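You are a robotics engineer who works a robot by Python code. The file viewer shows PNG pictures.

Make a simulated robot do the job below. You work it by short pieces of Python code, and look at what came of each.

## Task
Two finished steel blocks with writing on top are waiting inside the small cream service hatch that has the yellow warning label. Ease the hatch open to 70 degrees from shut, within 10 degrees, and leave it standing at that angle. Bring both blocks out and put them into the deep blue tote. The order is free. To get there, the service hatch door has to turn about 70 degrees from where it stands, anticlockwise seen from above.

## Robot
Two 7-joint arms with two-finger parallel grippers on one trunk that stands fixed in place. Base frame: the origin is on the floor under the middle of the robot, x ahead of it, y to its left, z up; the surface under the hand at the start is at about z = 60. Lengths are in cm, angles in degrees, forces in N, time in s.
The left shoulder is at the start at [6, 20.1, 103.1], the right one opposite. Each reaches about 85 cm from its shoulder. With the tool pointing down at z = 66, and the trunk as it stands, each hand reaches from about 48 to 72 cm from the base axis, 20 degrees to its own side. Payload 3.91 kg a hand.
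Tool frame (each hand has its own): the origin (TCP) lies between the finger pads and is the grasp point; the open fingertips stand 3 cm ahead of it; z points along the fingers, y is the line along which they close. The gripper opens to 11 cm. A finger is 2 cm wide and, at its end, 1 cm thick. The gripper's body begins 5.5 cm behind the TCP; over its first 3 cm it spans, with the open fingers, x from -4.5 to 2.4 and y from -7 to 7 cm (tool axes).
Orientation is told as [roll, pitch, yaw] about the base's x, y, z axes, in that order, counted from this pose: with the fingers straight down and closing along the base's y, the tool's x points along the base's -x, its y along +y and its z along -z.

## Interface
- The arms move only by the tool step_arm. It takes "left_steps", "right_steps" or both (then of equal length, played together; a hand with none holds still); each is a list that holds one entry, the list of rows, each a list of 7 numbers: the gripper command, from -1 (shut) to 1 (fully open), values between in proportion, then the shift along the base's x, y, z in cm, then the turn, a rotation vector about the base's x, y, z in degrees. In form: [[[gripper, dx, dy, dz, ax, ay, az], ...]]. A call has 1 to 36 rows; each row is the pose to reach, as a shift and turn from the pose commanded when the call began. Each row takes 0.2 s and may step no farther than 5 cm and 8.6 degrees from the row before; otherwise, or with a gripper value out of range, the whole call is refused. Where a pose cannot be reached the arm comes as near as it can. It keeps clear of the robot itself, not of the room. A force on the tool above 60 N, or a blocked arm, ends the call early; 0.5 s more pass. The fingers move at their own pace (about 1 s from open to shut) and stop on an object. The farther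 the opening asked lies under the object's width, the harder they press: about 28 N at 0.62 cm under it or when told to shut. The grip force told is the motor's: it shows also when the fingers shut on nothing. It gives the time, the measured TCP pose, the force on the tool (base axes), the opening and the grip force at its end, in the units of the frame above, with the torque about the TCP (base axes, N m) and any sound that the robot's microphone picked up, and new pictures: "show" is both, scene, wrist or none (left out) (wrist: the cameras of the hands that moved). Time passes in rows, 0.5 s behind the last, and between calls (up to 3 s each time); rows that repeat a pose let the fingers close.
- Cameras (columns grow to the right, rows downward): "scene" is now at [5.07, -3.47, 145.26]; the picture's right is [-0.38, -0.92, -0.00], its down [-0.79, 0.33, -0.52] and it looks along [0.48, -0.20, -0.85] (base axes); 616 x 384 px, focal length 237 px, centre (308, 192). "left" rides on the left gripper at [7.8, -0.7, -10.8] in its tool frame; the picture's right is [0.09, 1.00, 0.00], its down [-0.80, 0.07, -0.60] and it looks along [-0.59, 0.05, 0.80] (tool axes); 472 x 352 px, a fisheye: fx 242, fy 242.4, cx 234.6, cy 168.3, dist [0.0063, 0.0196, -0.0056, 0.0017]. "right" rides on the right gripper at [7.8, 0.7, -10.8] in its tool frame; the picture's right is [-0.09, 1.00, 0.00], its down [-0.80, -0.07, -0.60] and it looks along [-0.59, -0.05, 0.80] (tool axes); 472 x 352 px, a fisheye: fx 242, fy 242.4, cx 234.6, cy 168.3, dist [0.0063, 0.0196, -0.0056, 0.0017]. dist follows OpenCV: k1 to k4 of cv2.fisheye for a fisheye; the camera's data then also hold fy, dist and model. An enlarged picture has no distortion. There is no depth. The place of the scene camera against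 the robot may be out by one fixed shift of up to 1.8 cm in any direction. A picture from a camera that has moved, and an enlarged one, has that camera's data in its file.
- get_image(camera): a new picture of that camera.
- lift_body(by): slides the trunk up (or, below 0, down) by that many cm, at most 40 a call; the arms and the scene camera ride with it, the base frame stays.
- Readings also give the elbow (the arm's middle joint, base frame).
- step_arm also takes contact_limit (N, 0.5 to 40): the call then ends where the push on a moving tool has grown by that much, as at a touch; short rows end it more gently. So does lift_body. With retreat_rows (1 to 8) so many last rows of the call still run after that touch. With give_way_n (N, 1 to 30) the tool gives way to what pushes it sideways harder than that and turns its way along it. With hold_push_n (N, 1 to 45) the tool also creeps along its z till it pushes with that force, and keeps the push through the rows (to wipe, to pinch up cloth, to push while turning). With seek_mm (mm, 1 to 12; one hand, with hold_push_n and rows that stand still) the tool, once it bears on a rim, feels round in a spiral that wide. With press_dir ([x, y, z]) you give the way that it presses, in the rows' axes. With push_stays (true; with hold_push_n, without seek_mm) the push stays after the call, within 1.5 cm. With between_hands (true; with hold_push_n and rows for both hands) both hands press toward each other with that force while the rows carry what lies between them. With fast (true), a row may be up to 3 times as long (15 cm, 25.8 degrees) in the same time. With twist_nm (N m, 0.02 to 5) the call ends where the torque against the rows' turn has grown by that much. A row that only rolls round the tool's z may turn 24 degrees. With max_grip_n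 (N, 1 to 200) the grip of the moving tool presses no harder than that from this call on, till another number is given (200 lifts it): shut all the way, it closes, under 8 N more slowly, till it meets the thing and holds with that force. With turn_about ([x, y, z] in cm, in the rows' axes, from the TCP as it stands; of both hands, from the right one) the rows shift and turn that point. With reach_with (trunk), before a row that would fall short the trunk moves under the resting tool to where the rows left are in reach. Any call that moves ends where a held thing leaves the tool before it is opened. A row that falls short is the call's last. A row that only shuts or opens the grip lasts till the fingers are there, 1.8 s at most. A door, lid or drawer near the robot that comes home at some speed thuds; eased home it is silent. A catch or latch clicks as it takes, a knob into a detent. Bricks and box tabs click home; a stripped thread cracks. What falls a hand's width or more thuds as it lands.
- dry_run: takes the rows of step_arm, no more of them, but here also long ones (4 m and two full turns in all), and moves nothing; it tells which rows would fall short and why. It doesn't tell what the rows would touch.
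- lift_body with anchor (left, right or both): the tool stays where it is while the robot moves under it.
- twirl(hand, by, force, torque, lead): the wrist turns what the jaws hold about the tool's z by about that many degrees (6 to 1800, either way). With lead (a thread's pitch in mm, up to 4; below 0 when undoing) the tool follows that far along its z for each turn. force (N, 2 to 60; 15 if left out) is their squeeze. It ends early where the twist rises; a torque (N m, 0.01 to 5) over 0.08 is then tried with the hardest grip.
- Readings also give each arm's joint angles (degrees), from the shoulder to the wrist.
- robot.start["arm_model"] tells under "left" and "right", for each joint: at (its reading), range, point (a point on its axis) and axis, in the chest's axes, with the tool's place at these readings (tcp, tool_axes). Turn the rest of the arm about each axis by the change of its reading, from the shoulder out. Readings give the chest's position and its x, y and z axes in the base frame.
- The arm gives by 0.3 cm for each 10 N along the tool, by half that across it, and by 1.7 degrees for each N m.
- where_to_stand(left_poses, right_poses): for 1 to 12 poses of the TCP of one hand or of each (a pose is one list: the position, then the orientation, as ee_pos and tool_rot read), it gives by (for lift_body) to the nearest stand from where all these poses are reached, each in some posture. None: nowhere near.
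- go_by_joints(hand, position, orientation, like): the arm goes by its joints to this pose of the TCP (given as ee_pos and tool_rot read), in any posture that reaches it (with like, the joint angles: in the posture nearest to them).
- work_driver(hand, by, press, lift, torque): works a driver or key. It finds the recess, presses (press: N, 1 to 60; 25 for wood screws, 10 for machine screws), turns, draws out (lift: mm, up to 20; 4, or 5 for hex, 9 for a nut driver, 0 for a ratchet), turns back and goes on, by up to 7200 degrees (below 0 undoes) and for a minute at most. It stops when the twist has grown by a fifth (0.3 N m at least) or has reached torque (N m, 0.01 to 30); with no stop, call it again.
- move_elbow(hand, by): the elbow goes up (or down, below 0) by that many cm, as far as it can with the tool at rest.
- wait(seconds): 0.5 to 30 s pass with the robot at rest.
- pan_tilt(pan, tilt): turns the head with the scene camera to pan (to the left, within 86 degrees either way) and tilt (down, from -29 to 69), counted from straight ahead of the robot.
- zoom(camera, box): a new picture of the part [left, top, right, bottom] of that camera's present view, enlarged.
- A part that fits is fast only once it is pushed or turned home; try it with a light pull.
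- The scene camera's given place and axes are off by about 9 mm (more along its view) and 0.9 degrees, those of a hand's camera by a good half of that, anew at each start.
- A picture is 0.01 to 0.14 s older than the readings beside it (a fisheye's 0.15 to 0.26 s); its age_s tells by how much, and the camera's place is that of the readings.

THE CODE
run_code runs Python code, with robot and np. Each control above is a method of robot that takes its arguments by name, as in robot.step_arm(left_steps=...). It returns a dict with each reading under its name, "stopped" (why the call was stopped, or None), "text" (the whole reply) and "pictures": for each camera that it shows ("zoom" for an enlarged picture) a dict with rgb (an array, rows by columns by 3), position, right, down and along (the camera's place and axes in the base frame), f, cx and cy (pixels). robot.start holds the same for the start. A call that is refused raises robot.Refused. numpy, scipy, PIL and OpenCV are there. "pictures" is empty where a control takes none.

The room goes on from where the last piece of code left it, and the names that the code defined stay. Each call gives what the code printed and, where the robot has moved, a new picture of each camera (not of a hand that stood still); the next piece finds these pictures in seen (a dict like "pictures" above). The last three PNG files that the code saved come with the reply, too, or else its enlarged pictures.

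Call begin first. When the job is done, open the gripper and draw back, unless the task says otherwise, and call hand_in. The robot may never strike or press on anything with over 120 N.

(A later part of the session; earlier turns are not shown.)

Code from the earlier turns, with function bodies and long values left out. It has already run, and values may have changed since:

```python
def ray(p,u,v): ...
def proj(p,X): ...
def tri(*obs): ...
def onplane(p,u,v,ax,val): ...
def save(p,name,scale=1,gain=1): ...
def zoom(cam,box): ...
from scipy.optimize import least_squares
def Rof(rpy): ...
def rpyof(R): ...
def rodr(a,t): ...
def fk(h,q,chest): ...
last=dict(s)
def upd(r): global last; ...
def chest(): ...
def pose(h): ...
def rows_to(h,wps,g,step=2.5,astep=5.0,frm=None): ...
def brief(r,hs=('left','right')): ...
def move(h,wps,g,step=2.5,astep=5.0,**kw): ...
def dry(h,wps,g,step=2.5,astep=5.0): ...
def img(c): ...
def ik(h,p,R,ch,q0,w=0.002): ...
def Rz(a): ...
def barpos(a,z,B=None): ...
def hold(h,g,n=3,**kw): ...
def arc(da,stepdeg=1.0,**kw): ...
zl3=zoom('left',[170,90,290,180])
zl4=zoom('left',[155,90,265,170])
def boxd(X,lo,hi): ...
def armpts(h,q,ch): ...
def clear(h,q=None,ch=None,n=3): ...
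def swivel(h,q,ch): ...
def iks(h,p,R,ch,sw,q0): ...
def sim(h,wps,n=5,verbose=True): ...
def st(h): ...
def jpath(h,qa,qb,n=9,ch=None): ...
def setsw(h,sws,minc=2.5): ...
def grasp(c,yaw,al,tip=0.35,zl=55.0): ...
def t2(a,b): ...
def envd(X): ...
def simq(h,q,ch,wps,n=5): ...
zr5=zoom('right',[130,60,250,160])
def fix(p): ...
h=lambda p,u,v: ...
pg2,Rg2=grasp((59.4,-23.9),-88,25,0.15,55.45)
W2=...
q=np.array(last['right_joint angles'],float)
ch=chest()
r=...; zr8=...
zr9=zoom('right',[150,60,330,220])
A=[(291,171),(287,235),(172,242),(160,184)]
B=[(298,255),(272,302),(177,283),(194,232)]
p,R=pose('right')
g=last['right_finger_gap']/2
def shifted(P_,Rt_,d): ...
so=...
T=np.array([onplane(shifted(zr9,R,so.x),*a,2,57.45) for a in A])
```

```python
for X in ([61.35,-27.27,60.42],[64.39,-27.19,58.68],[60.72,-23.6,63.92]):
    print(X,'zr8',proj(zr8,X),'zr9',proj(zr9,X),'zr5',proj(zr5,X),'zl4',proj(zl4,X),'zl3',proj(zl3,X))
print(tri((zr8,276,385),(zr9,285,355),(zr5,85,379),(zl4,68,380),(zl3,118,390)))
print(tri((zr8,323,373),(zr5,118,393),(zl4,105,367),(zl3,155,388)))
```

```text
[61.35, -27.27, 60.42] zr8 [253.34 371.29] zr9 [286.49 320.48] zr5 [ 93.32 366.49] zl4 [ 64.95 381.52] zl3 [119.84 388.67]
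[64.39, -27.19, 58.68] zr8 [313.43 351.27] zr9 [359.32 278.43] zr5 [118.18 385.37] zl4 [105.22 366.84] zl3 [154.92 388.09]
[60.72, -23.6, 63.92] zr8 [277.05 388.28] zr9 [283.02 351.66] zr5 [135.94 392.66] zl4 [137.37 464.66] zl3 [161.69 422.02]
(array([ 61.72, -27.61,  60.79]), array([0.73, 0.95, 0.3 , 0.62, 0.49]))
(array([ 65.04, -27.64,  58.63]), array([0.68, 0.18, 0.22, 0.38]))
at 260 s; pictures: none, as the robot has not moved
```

```python
pg2,Rg2=grasp((59.33,-24.0),-88.5,25,0.2,55.45); print(pg2)
r=move('right',[(pg2+[0,1.2,3.2],Rg2)],0.2,step=0.6,astep=2,contact_limit=4); st('right')
z=zoom('right',[150,70,330,230])
if r['stopped'] is None:
    r=move('right',[(pg2,Rg2)],0.2,step=0.3,contact_limit=3); st('right')
    r=upd(robot.wait(seconds=0.6)); print(r['right_mean force'],r['right_ee_pos'])
    z=zoom('right',[150,70,330,230])
```

```text
[ 59.3  -22.96  58.79]
stopped: None t 262.3 chest [0.19, 0.03, 81.16]
  right [59.31, -21.78, 61.89] [0.1, -24.9, -88.8] F [0.3, -0.2, -0.2] M [0.02, -0.01, -0.01] gap 6.55 0.0 q [-39.4, 85.9, -77.9, 69.6, 38.0, 61.9, 74.6] elb [32.06, -1.03, 91.05]
  > right joints allow a turn about the tool's z of: [110.0, -290.0]
  swivel 58 [(3.2, 'fore', 'jambL'), (3.7, 'body', 'door'), (4.2, 'upper', 'door')]
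stopped: None t 265.2 chest [0.19, 0.03, 81.16]
  right [59.27, -22.85, 58.76] [0.0, -25.0, -88.2] F [-0.9, -0.4, 0.2] M [0.0, 0.06, 0.0] gap 6.55 0.2 q [-36.9, 87.9, -76.0, 69.6, 38.7, 58.2, 74.0] elb [33.04, -1.48, 89.21]
  > right joints allow a turn about the tool's z of: [110.0, -290.0]
  swivel 57 [(2.5, 'body', 'door'), (3.3, 'body', 'jambR'), (3.7, 'upper', 'door')]
[0.27, 0.4, -0.14] [59.27, -22.84, 58.78]
at 266 s; pictures: scene, right, 240_zoom.png, 243_zoom.png
```

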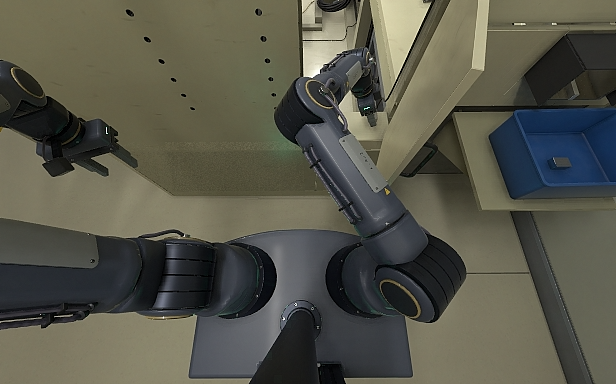

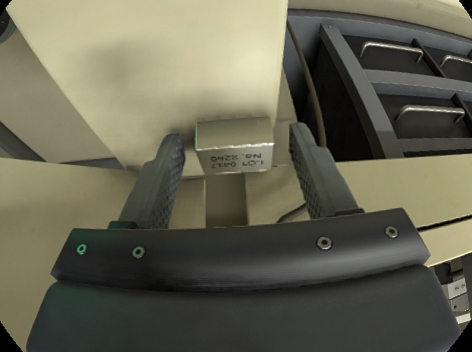

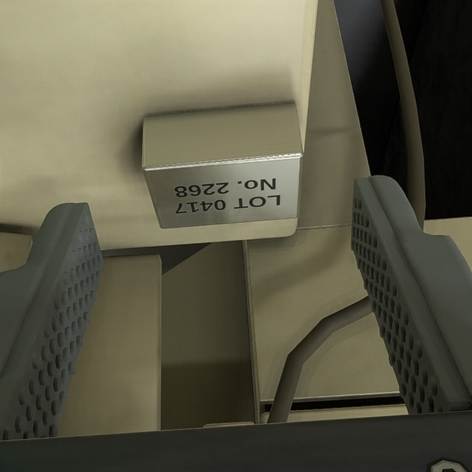

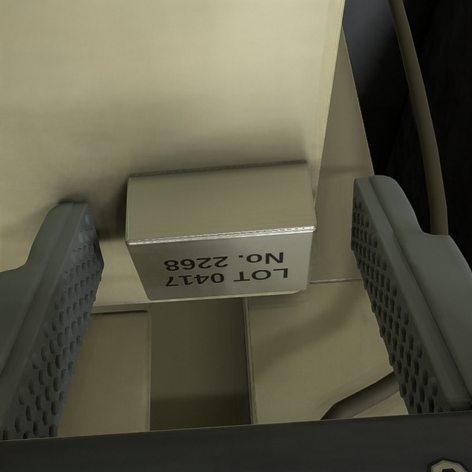

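```python
r=hold('right',-1,5); print(r.get('right_mean force'))
pk2=pose('right'); z=zoom('right',[150,70,330,230])
assert 3.8<r['right_finger_gap']<4.8
p,R=pose('right')
r=move('right',[(p+[0,0.6,2.0],R)],-1,step=0.4,contact_limit=8); st('right')
r=upd(robot.wait(seconds=0.6)); print(r['right_mean force'])
z=zoom('right',[150,70,330,230])
Wo=[([59.3,-20.3,64.5],Rof([0,-19,-88])),([57,-18,66],Rof([0,-11,-68])),([50,-14.5,67],Rof([0,-10,-35])),([44,-11,69],Rof([0,-10,-18]))]
sim('right',Wo)
```

```text
stopped: None t 267.3 chest [0.19, 0.03, 81.16]
  right [59.27, -22.86, 58.76] [-0.2, -25.1, -88.2] F [0.6, -0.9, 0.8] M [0.02, 0.01, 0.0] gap 4.34 27.3 q [-36.8, 88.0, -76.0, 69.4, 38.6, 58.4, 74.1] elb [33.16, -1.61, 89.28]
  > right joints allow a turn about the tool's z of: [110.0, -290.0]
[-0.12, 0.11, -0.09]
stopped: None t 269.0 chest [0.2, 0.11, 81.26]
  right [59.42, -22.25, 60.8] [-0.2, -25.1, -88.2] F [-0.2, -0.2, -1.1] M [0.01, 0.02, 0.02] gap 4.34 27.6 q [-38.4, 87.1, -78.0, 69.5, 39.1, 60.9, 73.5] elb [32.3, -1.03, 90.04]
  > right joints allow a turn about the tool's z of: [110.0, -290.0]
  swivel 58 [(3.2, 'body', 'door'), (3.4, 'fore', 'jambL'), (4.0, 'body', 'jambR')]
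[-0.38, -0.21, -2.26]
  sim [ 59.3 -20.3  64.5] 0.0 [-39.  81. -77.  69.  40.  65.  71.] sw 55 [(3.9, 'upper', 'door'), (4.0, 'fore', 'jambL'), (4.2, 'body', 'door')]
  sim [ 57. -18.  66.] 0.0 [-43.  72. -71.  79.  40.  59.  48.] sw 44 [(3.3, 'body', 'door'), (4.1, 'upper', 'door'), (4.3, 'body', 'jambR')]
  sim [ 50.  -14.5  67. ] 0.0 [-53.  59. -63.  99.  35.  44.  18.] sw 31 [(3.8, 'body', 'door'), (5.8, 'body', 'jambR'), (5.8, 'upper', 'door')]
  sim [ 44. -11.  69.] 0.0 [-64.  51. -62. 111.  30.  39.   8.] sw 24 [(5.1, 'body', 'jambL'), (5.9, 'body', 'door'), (6.8, 'fore', 'door')]
  worst (3.2, 'body', 'door')
at 270 s; pictures: scene, right, 246_zoom.png, 249_zoom.png
```

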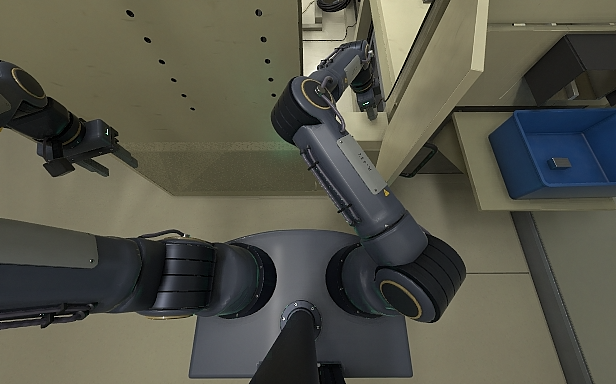

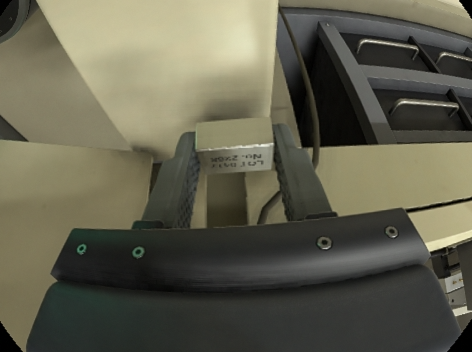

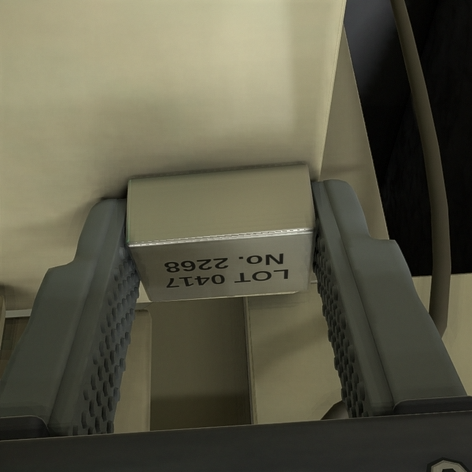

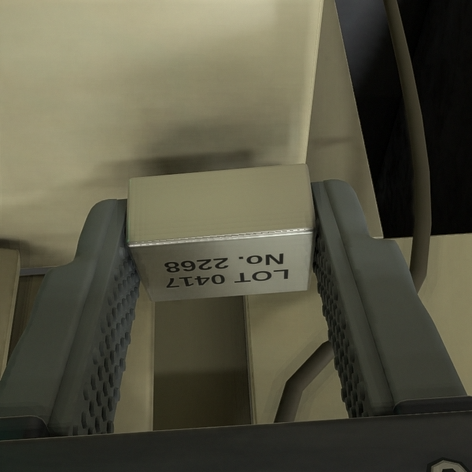

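```python
for w in Wo:
    r=move('right',[w],-1,step=0.9,astep=2.5,contact_limit=8); st('right')
    assert r['stopped'] is None and clear('right')[0][0]>2.7
r=move('right',[([42.5,-9.3,72],Rof([0,-10,-13]))],-1,step=0.9,astep=2.5); st('right')
r=upd(robot.lift_body(by=8,anchor='right')); brief(r,('right',)); st('right')
assert clear('right')[0][0]>3.5
r=upd(robot.lift_body(by=7,anchor='right')); brief(r,('right',)); st('right')
```

```text
stopped: None t 271.6 chest [0.19, 0.12, 81.26]
  right [59.31, -20.26, 64.43] [-0.2, -19.3, -88.0] F [0.6, -0.5, -1.7] M [0.01, 0.0, 0.02] gap 4.34 28.0 q [-39.9, 81.3, -76.9, 69.6, 39.4, 65.1, 71.9] elb [31.31, -1.7, 93.37]
  > right joints allow a turn about the tool's z of: [110.0, -290.0]
  swivel 55 [(3.8, 'fore', 'jambL'), (4.0, 'upper', 'door'), (4.5, 'body', 'door')]
stopped: None t 273.9 chest [0.19, 0.11, 81.26]
  right [56.93, -17.96, 66.1] [0.6, -10.8, -68.2] F [-0.6, 0.3, -1.5] M [0.0, -0.02, -0.02] gap 4.34 28.2 q [-43.5, 70.8, -69.7, 80.1, 39.2, 57.7, 48.9] elb [29.1, -3.0, 99.46]
  > right joints allow a turn about the tool's z of: [140.0, -270.0]
  swivel 43 [(3.4, 'body', 'door'), (4.1, 'upper', 'door'), (4.4, 'body', 'jambR')]
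stopped: None t 277.4 chest [0.15, 0.02, 81.17]
  right [50.0, -14.42, 67.05] [-0.1, -10.0, -35.0] F [0.4, 1.0, -1.8] M [0.0, -0.01, 0.01] gap 4.34 27.5 q [-53.4, 58.7, -63.1, 99.1, 34.0, 44.4, 18.7] elb [23.11, -4.33, 105.53]
  > right joints allow a turn about the tool's z of: [170.0, -250.0]
  swivel 30 [(3.9, 'body', 'door'), (5.8, 'upper', 'door'), (5.9, 'body', 'jambR')]
stopped: None t 280.7 chest [0.14, 0.03, 81.21]
  right [44.0, -11.02, 68.65] [-0.3, -9.9, -18.0] F [-0.2, -0.8, -1.9] M [0.02, 0.04, 0.01] gap 4.34 27.5 q [-64.4, 50.9, -62.6, 111.0, 30.1, 39.6, 8.3] elb [17.44, -5.34, 109.54]
  > right joints allow a turn about the tool's z of: [190.0, -240.0]
  swivel 25 [(5.0, 'body', 'jambL'), (5.9, 'body', 'door'), (6.9, 'fore', 'door')]
stopped: None t 282.1 chest [0.13, 0.03, 81.21]
  right [42.51, -9.24, 72.52] [-0.2, -9.9, -12.9] F [0.6, -1.2, -2.0] M [-0.03, -0.01, 0.02] gap 4.34 27.7 q [-71.5, 46.7, -65.8, 111.4, 25.8, 44.0, 8.9] elb [13.64, -5.93, 111.09]
  > right joints allow a turn about the tool's z of: [200.0, -230.0]
  swivel 23 [(3.7, 'body', 'jambL'), (6.6, 'fore', 'door'), (6.7, 'body', 'door')]
stopped: None t 283.9 chest [0.11, 0.03, 89.0]
  right [42.41, -9.25, 72.17] [-0.2, -9.9, -12.9] F [-0.4, -0.5, -2.5] M [0.02, 0.01, -0.01] gap 4.34 27.9 q [-61.3, 52.9, -54.5, 114.9, 33.5, 30.6, 3.3] elb [19.11, -5.06, 116.06]
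  swivel 22 [(3.7, 'body', 'jambL'), (6.7, 'body', 'door'), (7.6, 'upper', 'door')]
stopped: None t 285.6 chest [0.13, 0.1, 96.0]
  right [42.43, -9.26, 72.18] [-0.2, -9.9, -12.9] F [-0.1, -0.3, -1.9] M [0.0, 0.02, 0.05] gap 4.34 27.6 q [-50.6, 59.2, -43.0, 114.9, 39.2, 18.6, -1.5] elb [24.44, -5.1, 119.94]
  swivel 18 [(3.7, 'body', 'jambL'), (5.9, 'upper', 'door'), (6.7, 'body', 'door')]
at 286 s; pictures: scene, right, left
```

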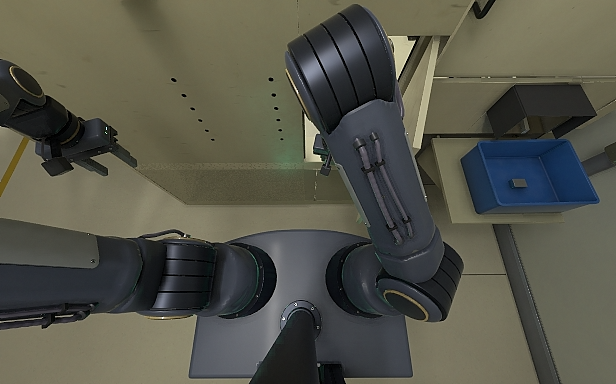

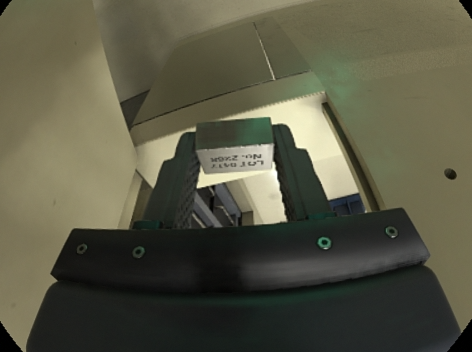

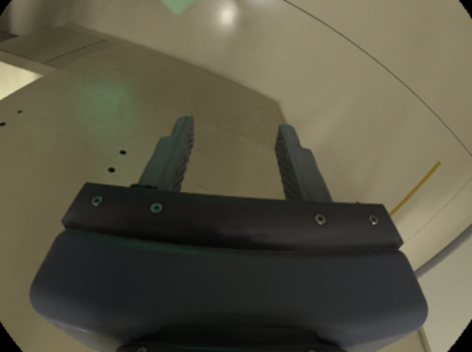

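```python
Wu=[([41.3,-8.3,78],Rof([0,-10,-8])),([39.8,-6,91],Rof([0,-10,0]))]
sim('right',Wu)
r=move('right',Wu,-1,step=1.2); st('right')
setsw('right',[4,-8,-20,-32])
Rt2=Rof([0,-25,-90])
W=[([38.5,-6,102],Rof([0,-5,0])),([35,-7,115],Rof([0,0,0])),([33,-36,115],None),([33,-52,108],Rof([0,-5,-30])),([35,-68,92],Rof([0,-14,-70])),([37.3,-79.8,80],Rt2),([37.5,-79.8,63.9],Rt2)]
sim('right',W); d=dry('right',W,-1,step=4.8,astep=8.5)
```

```text
sim [41.3 -8.3 78. ] 0.0 [-60.  53. -50. 117.  34.  26.  -1.] sw 19 [(4.1, 'body', 'jambL'), (6.9, 'body', 'door'), (7.6, 'wrist', 'top')]
  sim [39.8 -6.  91. ] 0.0 [-80.  41. -67. 112.  20.  48.   5.] sw 20 [(6.1, 'body', 'jambL'), (7.2, 'body', 'top'), (7.7, 'neck', 'top')]
  worst (3.7, 'body', 'jambL')
stopped: None t 289.6 chest [0.15, 0.08, 96.21]
  right [39.86, -6.1, 91.17] [0.1, -9.9, -0.2] F [-0.9, -0.3, -2.4] M [0.0, 0.0, 0.01] gap 4.34 27.6 q [-80.4, 41.0, -67.3, 111.5, 20.5, 48.8, 5.3] elb [9.63, -8.13, 127.44]
  > right joints allow a turn about the tool's z of: [200.0, -220.0]
  swivel 20 [(6.1, 'body', 'jambL'), (7.1, 'body', 'top'), (7.7, 'neck', 'top')]
4 0.0 (6.0, 'body', 'jambL') 0.57
stopped: None t 290.8 chest [0.16, 0.07, 96.16]
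  right [39.86, -6.13, 91.19] [0.4, -9.6, -0.2] F [0.2, -1.0, -1.3] M [0.02, 0.03, 0.01] gap 4.34 27.7 q [-68.2, 29.9, -47.3, 111.3, -0.6, 46.7, 23.9] elb [12.49, -15.36, 129.1]
  swivel 4 [(6.1, 'body', 'jambL'), (7.1, 'body', 'top'), (7.7, 'neck', 'top')]
-8 0.0 (6.0, 'body', 'jambL') 0.4
stopped: None t 292.1 chest [0.17, 0.06, 96.16]
  right [39.86, -6.12, 91.2] [0.4, -9.7, -0.2] F [-0.2, 0.1, -2.0] M [-0.02, 0.02, 0.0] gap 4.34 27.9 q [-52.1, 24.4, -25.9, 111.4, -15.6, 48.0, 37.4] elb [14.8, -20.18, 128.73]
  swivel -8 [(6.1, 'body', 'jambL'), (7.1, 'body', 'top'), (7.7, 'neck', 'top')]
-20 0.0 (6.0, 'body', 'jambL') 0.45
stopped: None t 293.5 chest [0.17, 0.06, 96.24]
  right [39.88, -6.11, 91.15] [0.1, -9.6, -0.2] F [0.9, 0.0, -2.1] M [0.03, -0.01, 0.01] gap 4.34 27.9 q [-30.5, 22.7, 0.8, 111.3, -29.0, 51.6, 49.0] elb [17.26, -24.61, 127.9]
  swivel -19 [(6.1, 'body', 'jambL'), (7.0, 'body', 'top'), (7.6, 'neck', 'top')]
-32 0.0 (6.0, 'body', 'jambL') 0.48
stopped: None t 294.9 chest [0.17, 0.05, 96.16]
  right [39.93, -6.05, 91.2] [0.3, -9.9, -0.2] F [0.5, -1.2, -1.9] M [0.03, 0.0, -0.01] gap 4.34 27.4 q [-8.6, 24.6, 27.8, 111.6, -40.7, 57.0, 59.0] elb [20.28, -28.19, 125.79]
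  swivel -30 [(6.1, 'body', 'jambL'), (7.1, 'body', 'top'), (7.3, 'upper', 'door')]
  sim [ 38.5  -6.  102. ] 0.0 [ -9.  18.  33.  98. -29.  78.  50.] sw -32 [(6.9, 'body', 'jambL'), (6.9, 'body', 'top'), (7.7, 'wrist', 'top')]
  sim [ 35.  -7. 115.] 0.0 [-14.  15.  36.  78. -22. 105.  47.] sw -35 [(9.4, 'wrist', 'top'), (9.7, 'upper', 'door'), (9.9, 'body', 'jambL')]
  sim [ 33. -36. 115.] 0.0 [ 13.  -5.   8.  79. -20. 104. -10.] sw -32 [(11.9, 'body', 'jambR'), (11.9, 'body', 'top'), (12.3, 'wrist', 'jambR')]
  sim [ 33. -52. 108.] 0.0 [ 28.   2.  -8.  75. -15.  86.  -8.] sw -21 [(12.3, 'upper', 'door'), (14.0, 'body', 'bigdoor'), (17.5, 'wrist', 'bigdoor')]
  sim [ 35. -68.  92.] 0.0 [ 41.  24. -18.  69.  -8.  58.  16.] sw -4 [(10.0, 'upper', 'door'), (11.4, 'body', 'bigdoor'), (11.8, 'body', 'black')]
  sim [ 37.3 -79.8  80. ] 0.0 [ 47.  51. -24.  45.  -6.  48.  36.] sw 9 [(2.7, 'body', 'black'), (6.4, 'neck', 'black'), (6.7, 'cam', 'black')]
  sim [ 37.5 -79.8  63.9] 0.0 [ 52.  69. -24.  37.  -5.  37.  40.] sw 12 [(2.5, 'body', 'black'), (2.5, 'body', 'tote'), (4.2, 'cam', 'tote')]
  worst (2.5, 'body', 'black')
30 every row is in reach
at 295 s; pictures: scene, right
```

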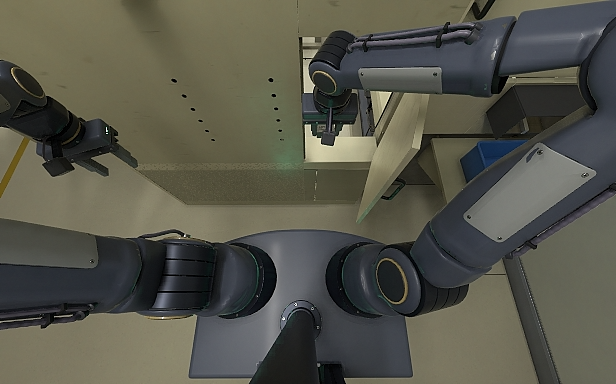

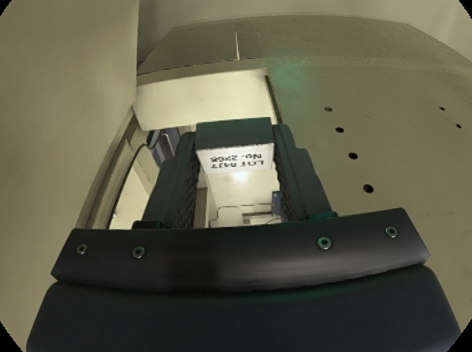

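```python
r=move('right',W[:3],-1,step=2.2); st('right')
assert r['stopped'] is None and r['right_finger_gap']>4
r=move('right',W[3:5],-1,step=2.0,astep=4); st('right')
r=move('right',[W[5]],-1,step=1.5,astep=3); st('right')
r=move('right',[([37.5,-79.8,68],Rt2)],-1,step=1.0,contact_limit=5); st('right')
```

```text
stopped: None t 300.6 chest [0.08, -0.02, 96.19]
  right [32.87, -36.12, 115.07] [-0.3, -0.1, 0.0] F [0.1, -0.9, -1.8] M [0.01, 0.0, -0.01] gap 4.34 27.7 q [14.0, -5.4, 9.6, 78.9, -19.9, 103.8, -9.6] elb [2.79, -31.18, 128.0]
  > right joints allow a turn about the tool's z of: [180.0, -160.0]
  swivel -32 [(12.2, 'body', 'jambR'), (12.2, 'body', 'top'), (12.5, 'upper', 'door')]
stopped: None t 306.0 chest [0.07, -0.03, 96.16]
  right [35.03, -68.03, 91.76] [0.1, -13.8, -69.8] F [0.2, -1.1, -1.8] M [0.0, -0.04, -0.02] gap 4.34 27.9 q [41.8, 23.6, -16.1, 70.0, -9.3, 57.2, 17.1] elb [16.09, -39.36, 121.94]
  > right joints allow a turn about the tool's z of: [190.0, -200.0]
  swivel -5 [(10.3, 'upper', 'door'), (11.7, 'body', 'bigdoor'), (12.1, 'body', 'black')]
stopped: None t 309.0 chest [0.09, -0.06, 96.16]
  right [37.37, -79.73, 80.08] [0.0, -24.9, -89.8] F [0.2, 0.2, -2.2] M [0.01, 0.02, -0.01] gap 4.34 27.8 q [47.2, 49.6, -23.2, 46.4, -7.5, 47.6, 36.6] elb [23.49, -45.48, 110.13]
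  > right joints allow a turn about the tool's z of: [150.0, -220.0]
  swivel 8 [(2.8, 'body', 'black'), (6.8, 'neck', 'black'), (6.9, 'cam', 'black')]
stopped: None t 314.3 chest [0.1, -0.07, 96.16]
  right [37.3, -79.68, 68.15] [-0.2, -25.2, -90.4] F [-0.5, -0.8, -1.4] M [0.05, 0.0, 0.01] gap 4.34 28.0 q [50.0, 62.4, -23.6, 43.6, -6.7, 37.6, 40.2] elb [25.2, -46.94, 103.27]
  > right joints allow a turn about the tool's z of: [150.0, -230.0]
  swivel 10 [(2.7, 'body', 'black'), (2.7, 'body', 'tote'), (4.7, 'wrist', 'black')]
at 314 s; pictures: scene, right
```

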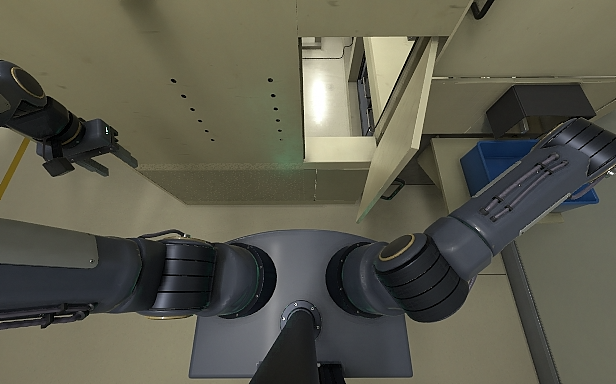

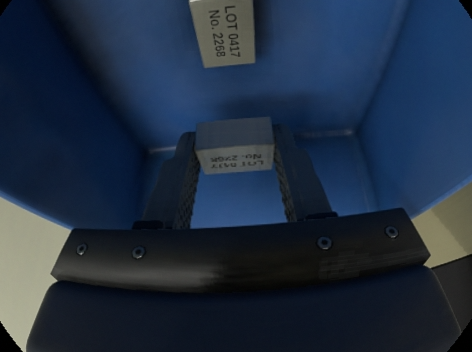

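```python
r=move('right',[([37.5,-79.8,65],Rt2)],-1,step=0.5,contact_limit=3); st('right')
if r['stopped'] is None:
    r=move('right',[([37.5,-79.8,63.2],Rt2)],-1,step=0.1,contact_limit=3); st('right')
r=upd(robot.wait(seconds=0.6)); print(r['right_mean force'],r['right_ee_pos'])
z=zoom('right',[140,20,330,220])
```

```text
stopped: None t 316.3 chest [0.1, -0.07, 96.16]
  right [37.69, -79.88, 64.96] [0.2, -25.1, -90.1] F [-0.2, -0.5, -1.7] M [0.03, 0.0, 0.0] gap 4.34 27.2 q [51.6, 67.0, -22.9, 39.6, -6.1, 36.6, 40.1] elb [25.18, -47.7, 100.21]
  > right joints allow a turn about the tool's z of: [150.0, -230.0]
  swivel 11 [(2.5, 'body', 'black'), (2.5, 'body', 'tote'), (4.3, 'cam', 'tote')]
stopped: stopped in row 14 (right hand): the force on the tool changed by as much as was asked; the commanded pose now lies on the row's line, as far along as the tool got t 319.6 chest [0.1, -0.06, 96.15]
  right [37.38, -79.75, 63.92] [0.1, -25.0, -90.0] F [0.0, 0.4, -0.9] M [0.02, 0.02, 0.03] gap 4.34 27.8 q [52.0, 68.3, -22.9, 38.9, -6.0, 36.3, 40.1] elb [25.47, -47.89, 99.55]
  > right joints allow a turn about the tool's z of: [150.0, -230.0]
  > stopped in row 14 (right hand): the force on the tool changed by as much as was asked; the commanded pose now lies on the row's line, as far along as the tool got
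  swivel 11 [(2.3, 'body', 'tote'), (2.7, 'body', 'black'), (4.1, 'cam', 'tote')]
[0.02, -0.12, -1.6] [37.43, -79.72, 63.92]
at 320 s; pictures: scene, right, 274_zoom.png
```

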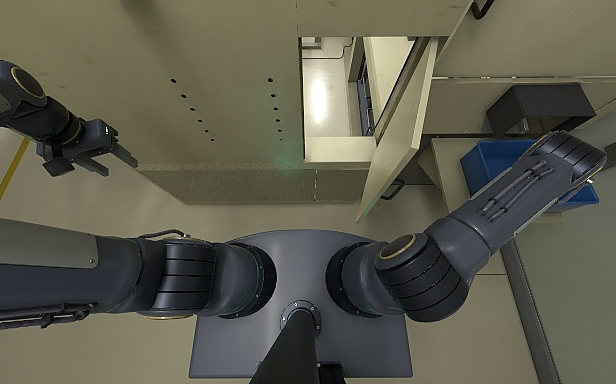

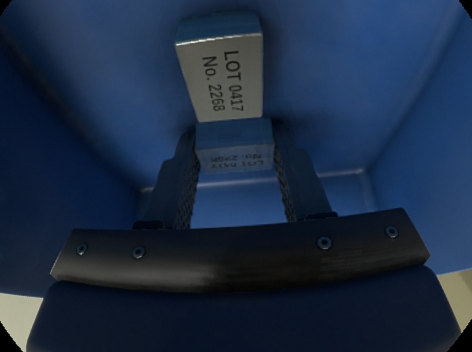

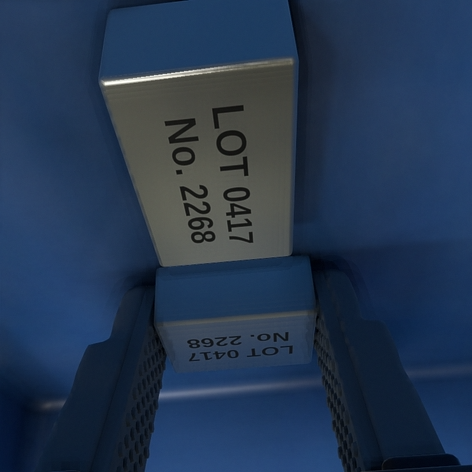

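```python
r=upd(robot.step_arm(right_steps=[[[-1,0,0,-0.08,0,0,0]]*4])); brief(r,('right',)); print(r.get('right_mean force'))
r=hold('right',0.2,4)
r=move('right',[([37.4,-79,70],Rt2),([37.2,-78,80],Rt2)],0.2,step=1.2); st('right')
r=move('right',[([35,-68,92],Rof([0,-8,-70]))],0.2,step=1.5,astep=3); st('right')
z=zoom('right',[130,0,370,190])
```

```text
stopped: None t 321.0 chest [0.09, -0.05, 96.16]
  right [37.42, -79.75, 63.91] [0.1, -25.1, -89.9] F [0.4, -1.3, -0.6] M [-0.06, 0.02, 0.01] gap 4.34 27.4 q [52.0, 68.3, -23.0, 38.9, -6.1, 36.0, 40.2] elb [25.45, -47.54, 99.28]
  > right joints allow a turn about the tool's z of: [150.0, -230.0]
[0.5, -0.32, -0.54]
stopped: None t 322.6 chest [0.09, -0.05, 96.16]
  right [37.6, -79.78, 63.84] [0.1, -25.1, -89.9] F [-0.5, 0.0, -0.9] M [0.02, 0.0, 0.01] gap 6.56 0.1 q [52.0, 68.5, -23.0, 38.7, -6.1, 36.2, 40.2] elb [25.41, -47.57, 99.52]
  > right joints allow a turn about the tool's z of: [150.0, -230.0]
stopped: None t 326.1 chest [0.09, -0.05, 96.15]
  right [37.18, -77.94, 79.97] [0.2, -25.0, -89.8] F [0.7, 0.3, 0.5] M [0.01, 0.04, -0.04] gap 6.56 0.1 q [44.4, 47.0, -25.2, 53.5, -7.7, 43.6, 37.9] elb [23.7, -44.55, 111.53]
  > right joints allow a turn about the tool's z of: [150.0, -230.0]
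  swivel 8 [(3.1, 'body', 'black'), (6.9, 'neck', 'black'), (7.1, 'cam', 'black')]
stopped: None t 328.8 chest [0.07, -0.03, 96.16]
  right [34.94, -67.94, 91.94] [-0.4, -7.9, -70.3] F [0.4, 0.0, 0.7] M [-0.01, -0.01, -0.02] gap 6.56 0.1 q [42.9, 27.2, -16.6, 62.6, -5.9, 66.9, 14.9] elb [17.06, -40.11, 120.85]
  > right joints allow a turn about the tool's z of: [170.0, -200.0]
  swivel -4 [(10.0, 'upper', 'door'), (11.4, 'body', 'bigdoor'), (12.1, 'body', 'black')]
at 329 s; pictures: scene, right, 280_zoom.png
```

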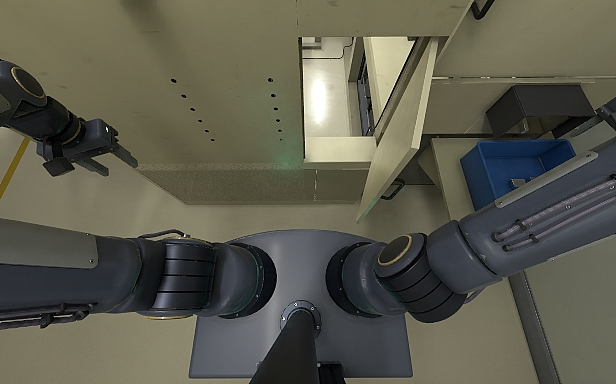

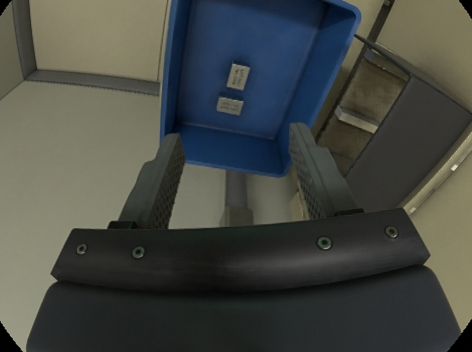

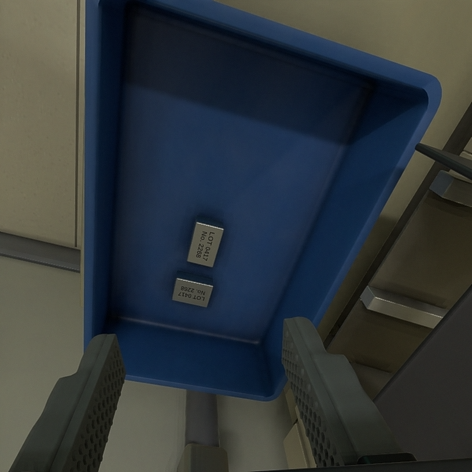

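```python
r=move('right',[([31,-52,110],Rof([0,0,-10]))],1,step=2.0,astep=5); st('right')
r=hold('left',1,3)
r=upd(robot.wait(seconds=2)); brief(r)
C9=img('scene'); zs9=zoom('scene',[290,20,616,240])
zd=zoom('scene',[290,20,460,230])
print('door top corner then',proj(zd,[24.4,-16.56,104.12]),proj(zd,[24.41,-17.97,103.73]),'bottom',proj(zd,[23.54,-16.66,56.87]))
```

```text
stopped: None t 331.8 chest [0.05, 0.01, 96.15]
  right [31.04, -52.18, 110.15] [0.1, 0.1, -10.1] F [0.2, -0.1, -0.2] M [0.03, -0.03, 0.01] gap 10.99 0.1 q [31.4, 2.2, -5.3, 69.7, -15.7, 95.7, -29.8] elb [7.06, -32.29, 127.41]
  > right joints allow a turn about the tool's z of: [200.0, -140.0]
  swivel -21 [(12.4, 'upper', 'door'), (17.6, 'body', 'bigdoor'), (18.3, 'wrist', 'bigdoor')]
stopped: None t 333.3 chest [0.05, 0.01, 96.16]
  left [30.18, 41.93, 91.86] [0.5, 0.1, 19.6] F [-0.1, -0.4, 0.2] M [-0.03, 0.02, 0.01] gap 11.0 0.1 q [-90.9, 2.6, -123.9, 112.2, -17.5, 59.2, -5.5] elb [5.98, 30.49, 128.52]
  > left joints allow a turn about the tool's z of: [160.0, -260.0]
stopped: None t 335.3 chest [0.05, 0.01, 96.16]
  left [30.18, 41.94, 91.87] [0.5, 0.1, 19.7] F [0.3, 0.1, -0.8] M [0.04, -0.01, 0.01] gap 11.0 0.2 q [-90.9, 2.6, -123.9, 112.2, -17.5, 59.2, -5.5] elb [5.98, 30.49, 128.52]
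  right [31.03, -52.19, 110.2] [0.1, 0.1, -10.1] F [0.7, -0.4, -0.4] M [0.02, -0.05, -0.03] gap 10.99 0.0 q [31.4, 2.2, -5.3, 69.6, -15.8, 95.8, -29.8] elb [7.06, -32.29, 127.41]
door top corner then [374.17 231.88] [388.3  234.17] bottom [273.85 371.27]
at 335 s; pictures: scene, right, left, 286_zoom.png, 287_zoom.png
```

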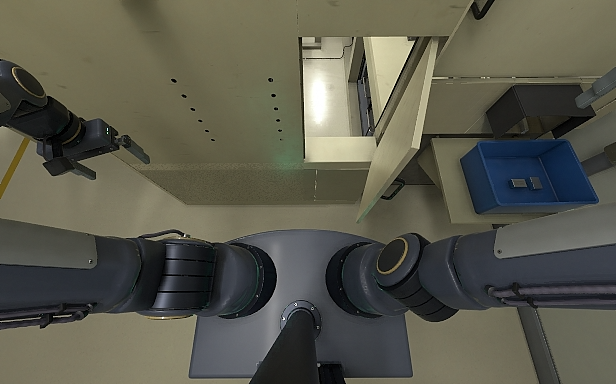

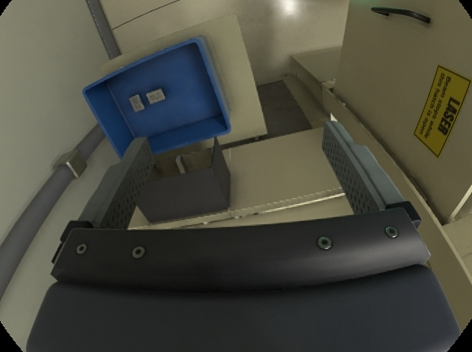

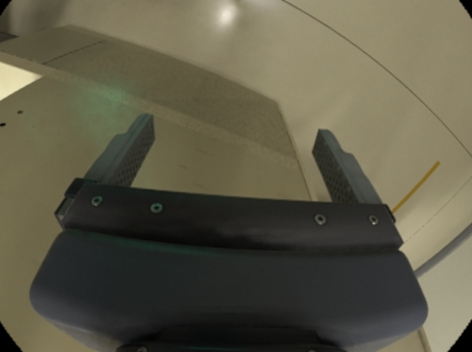

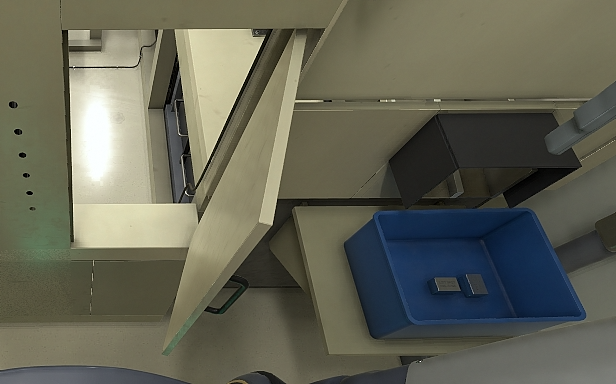

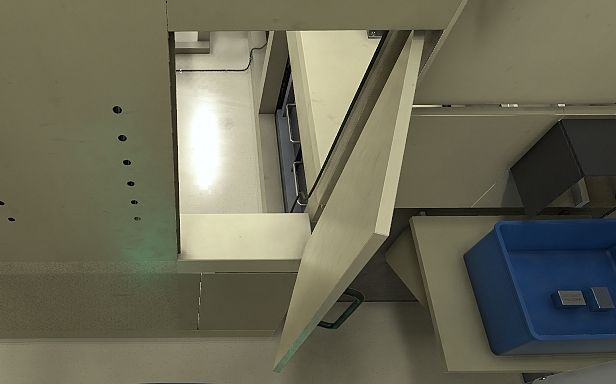

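Request:
hand_in()

```text
Handed in.
```

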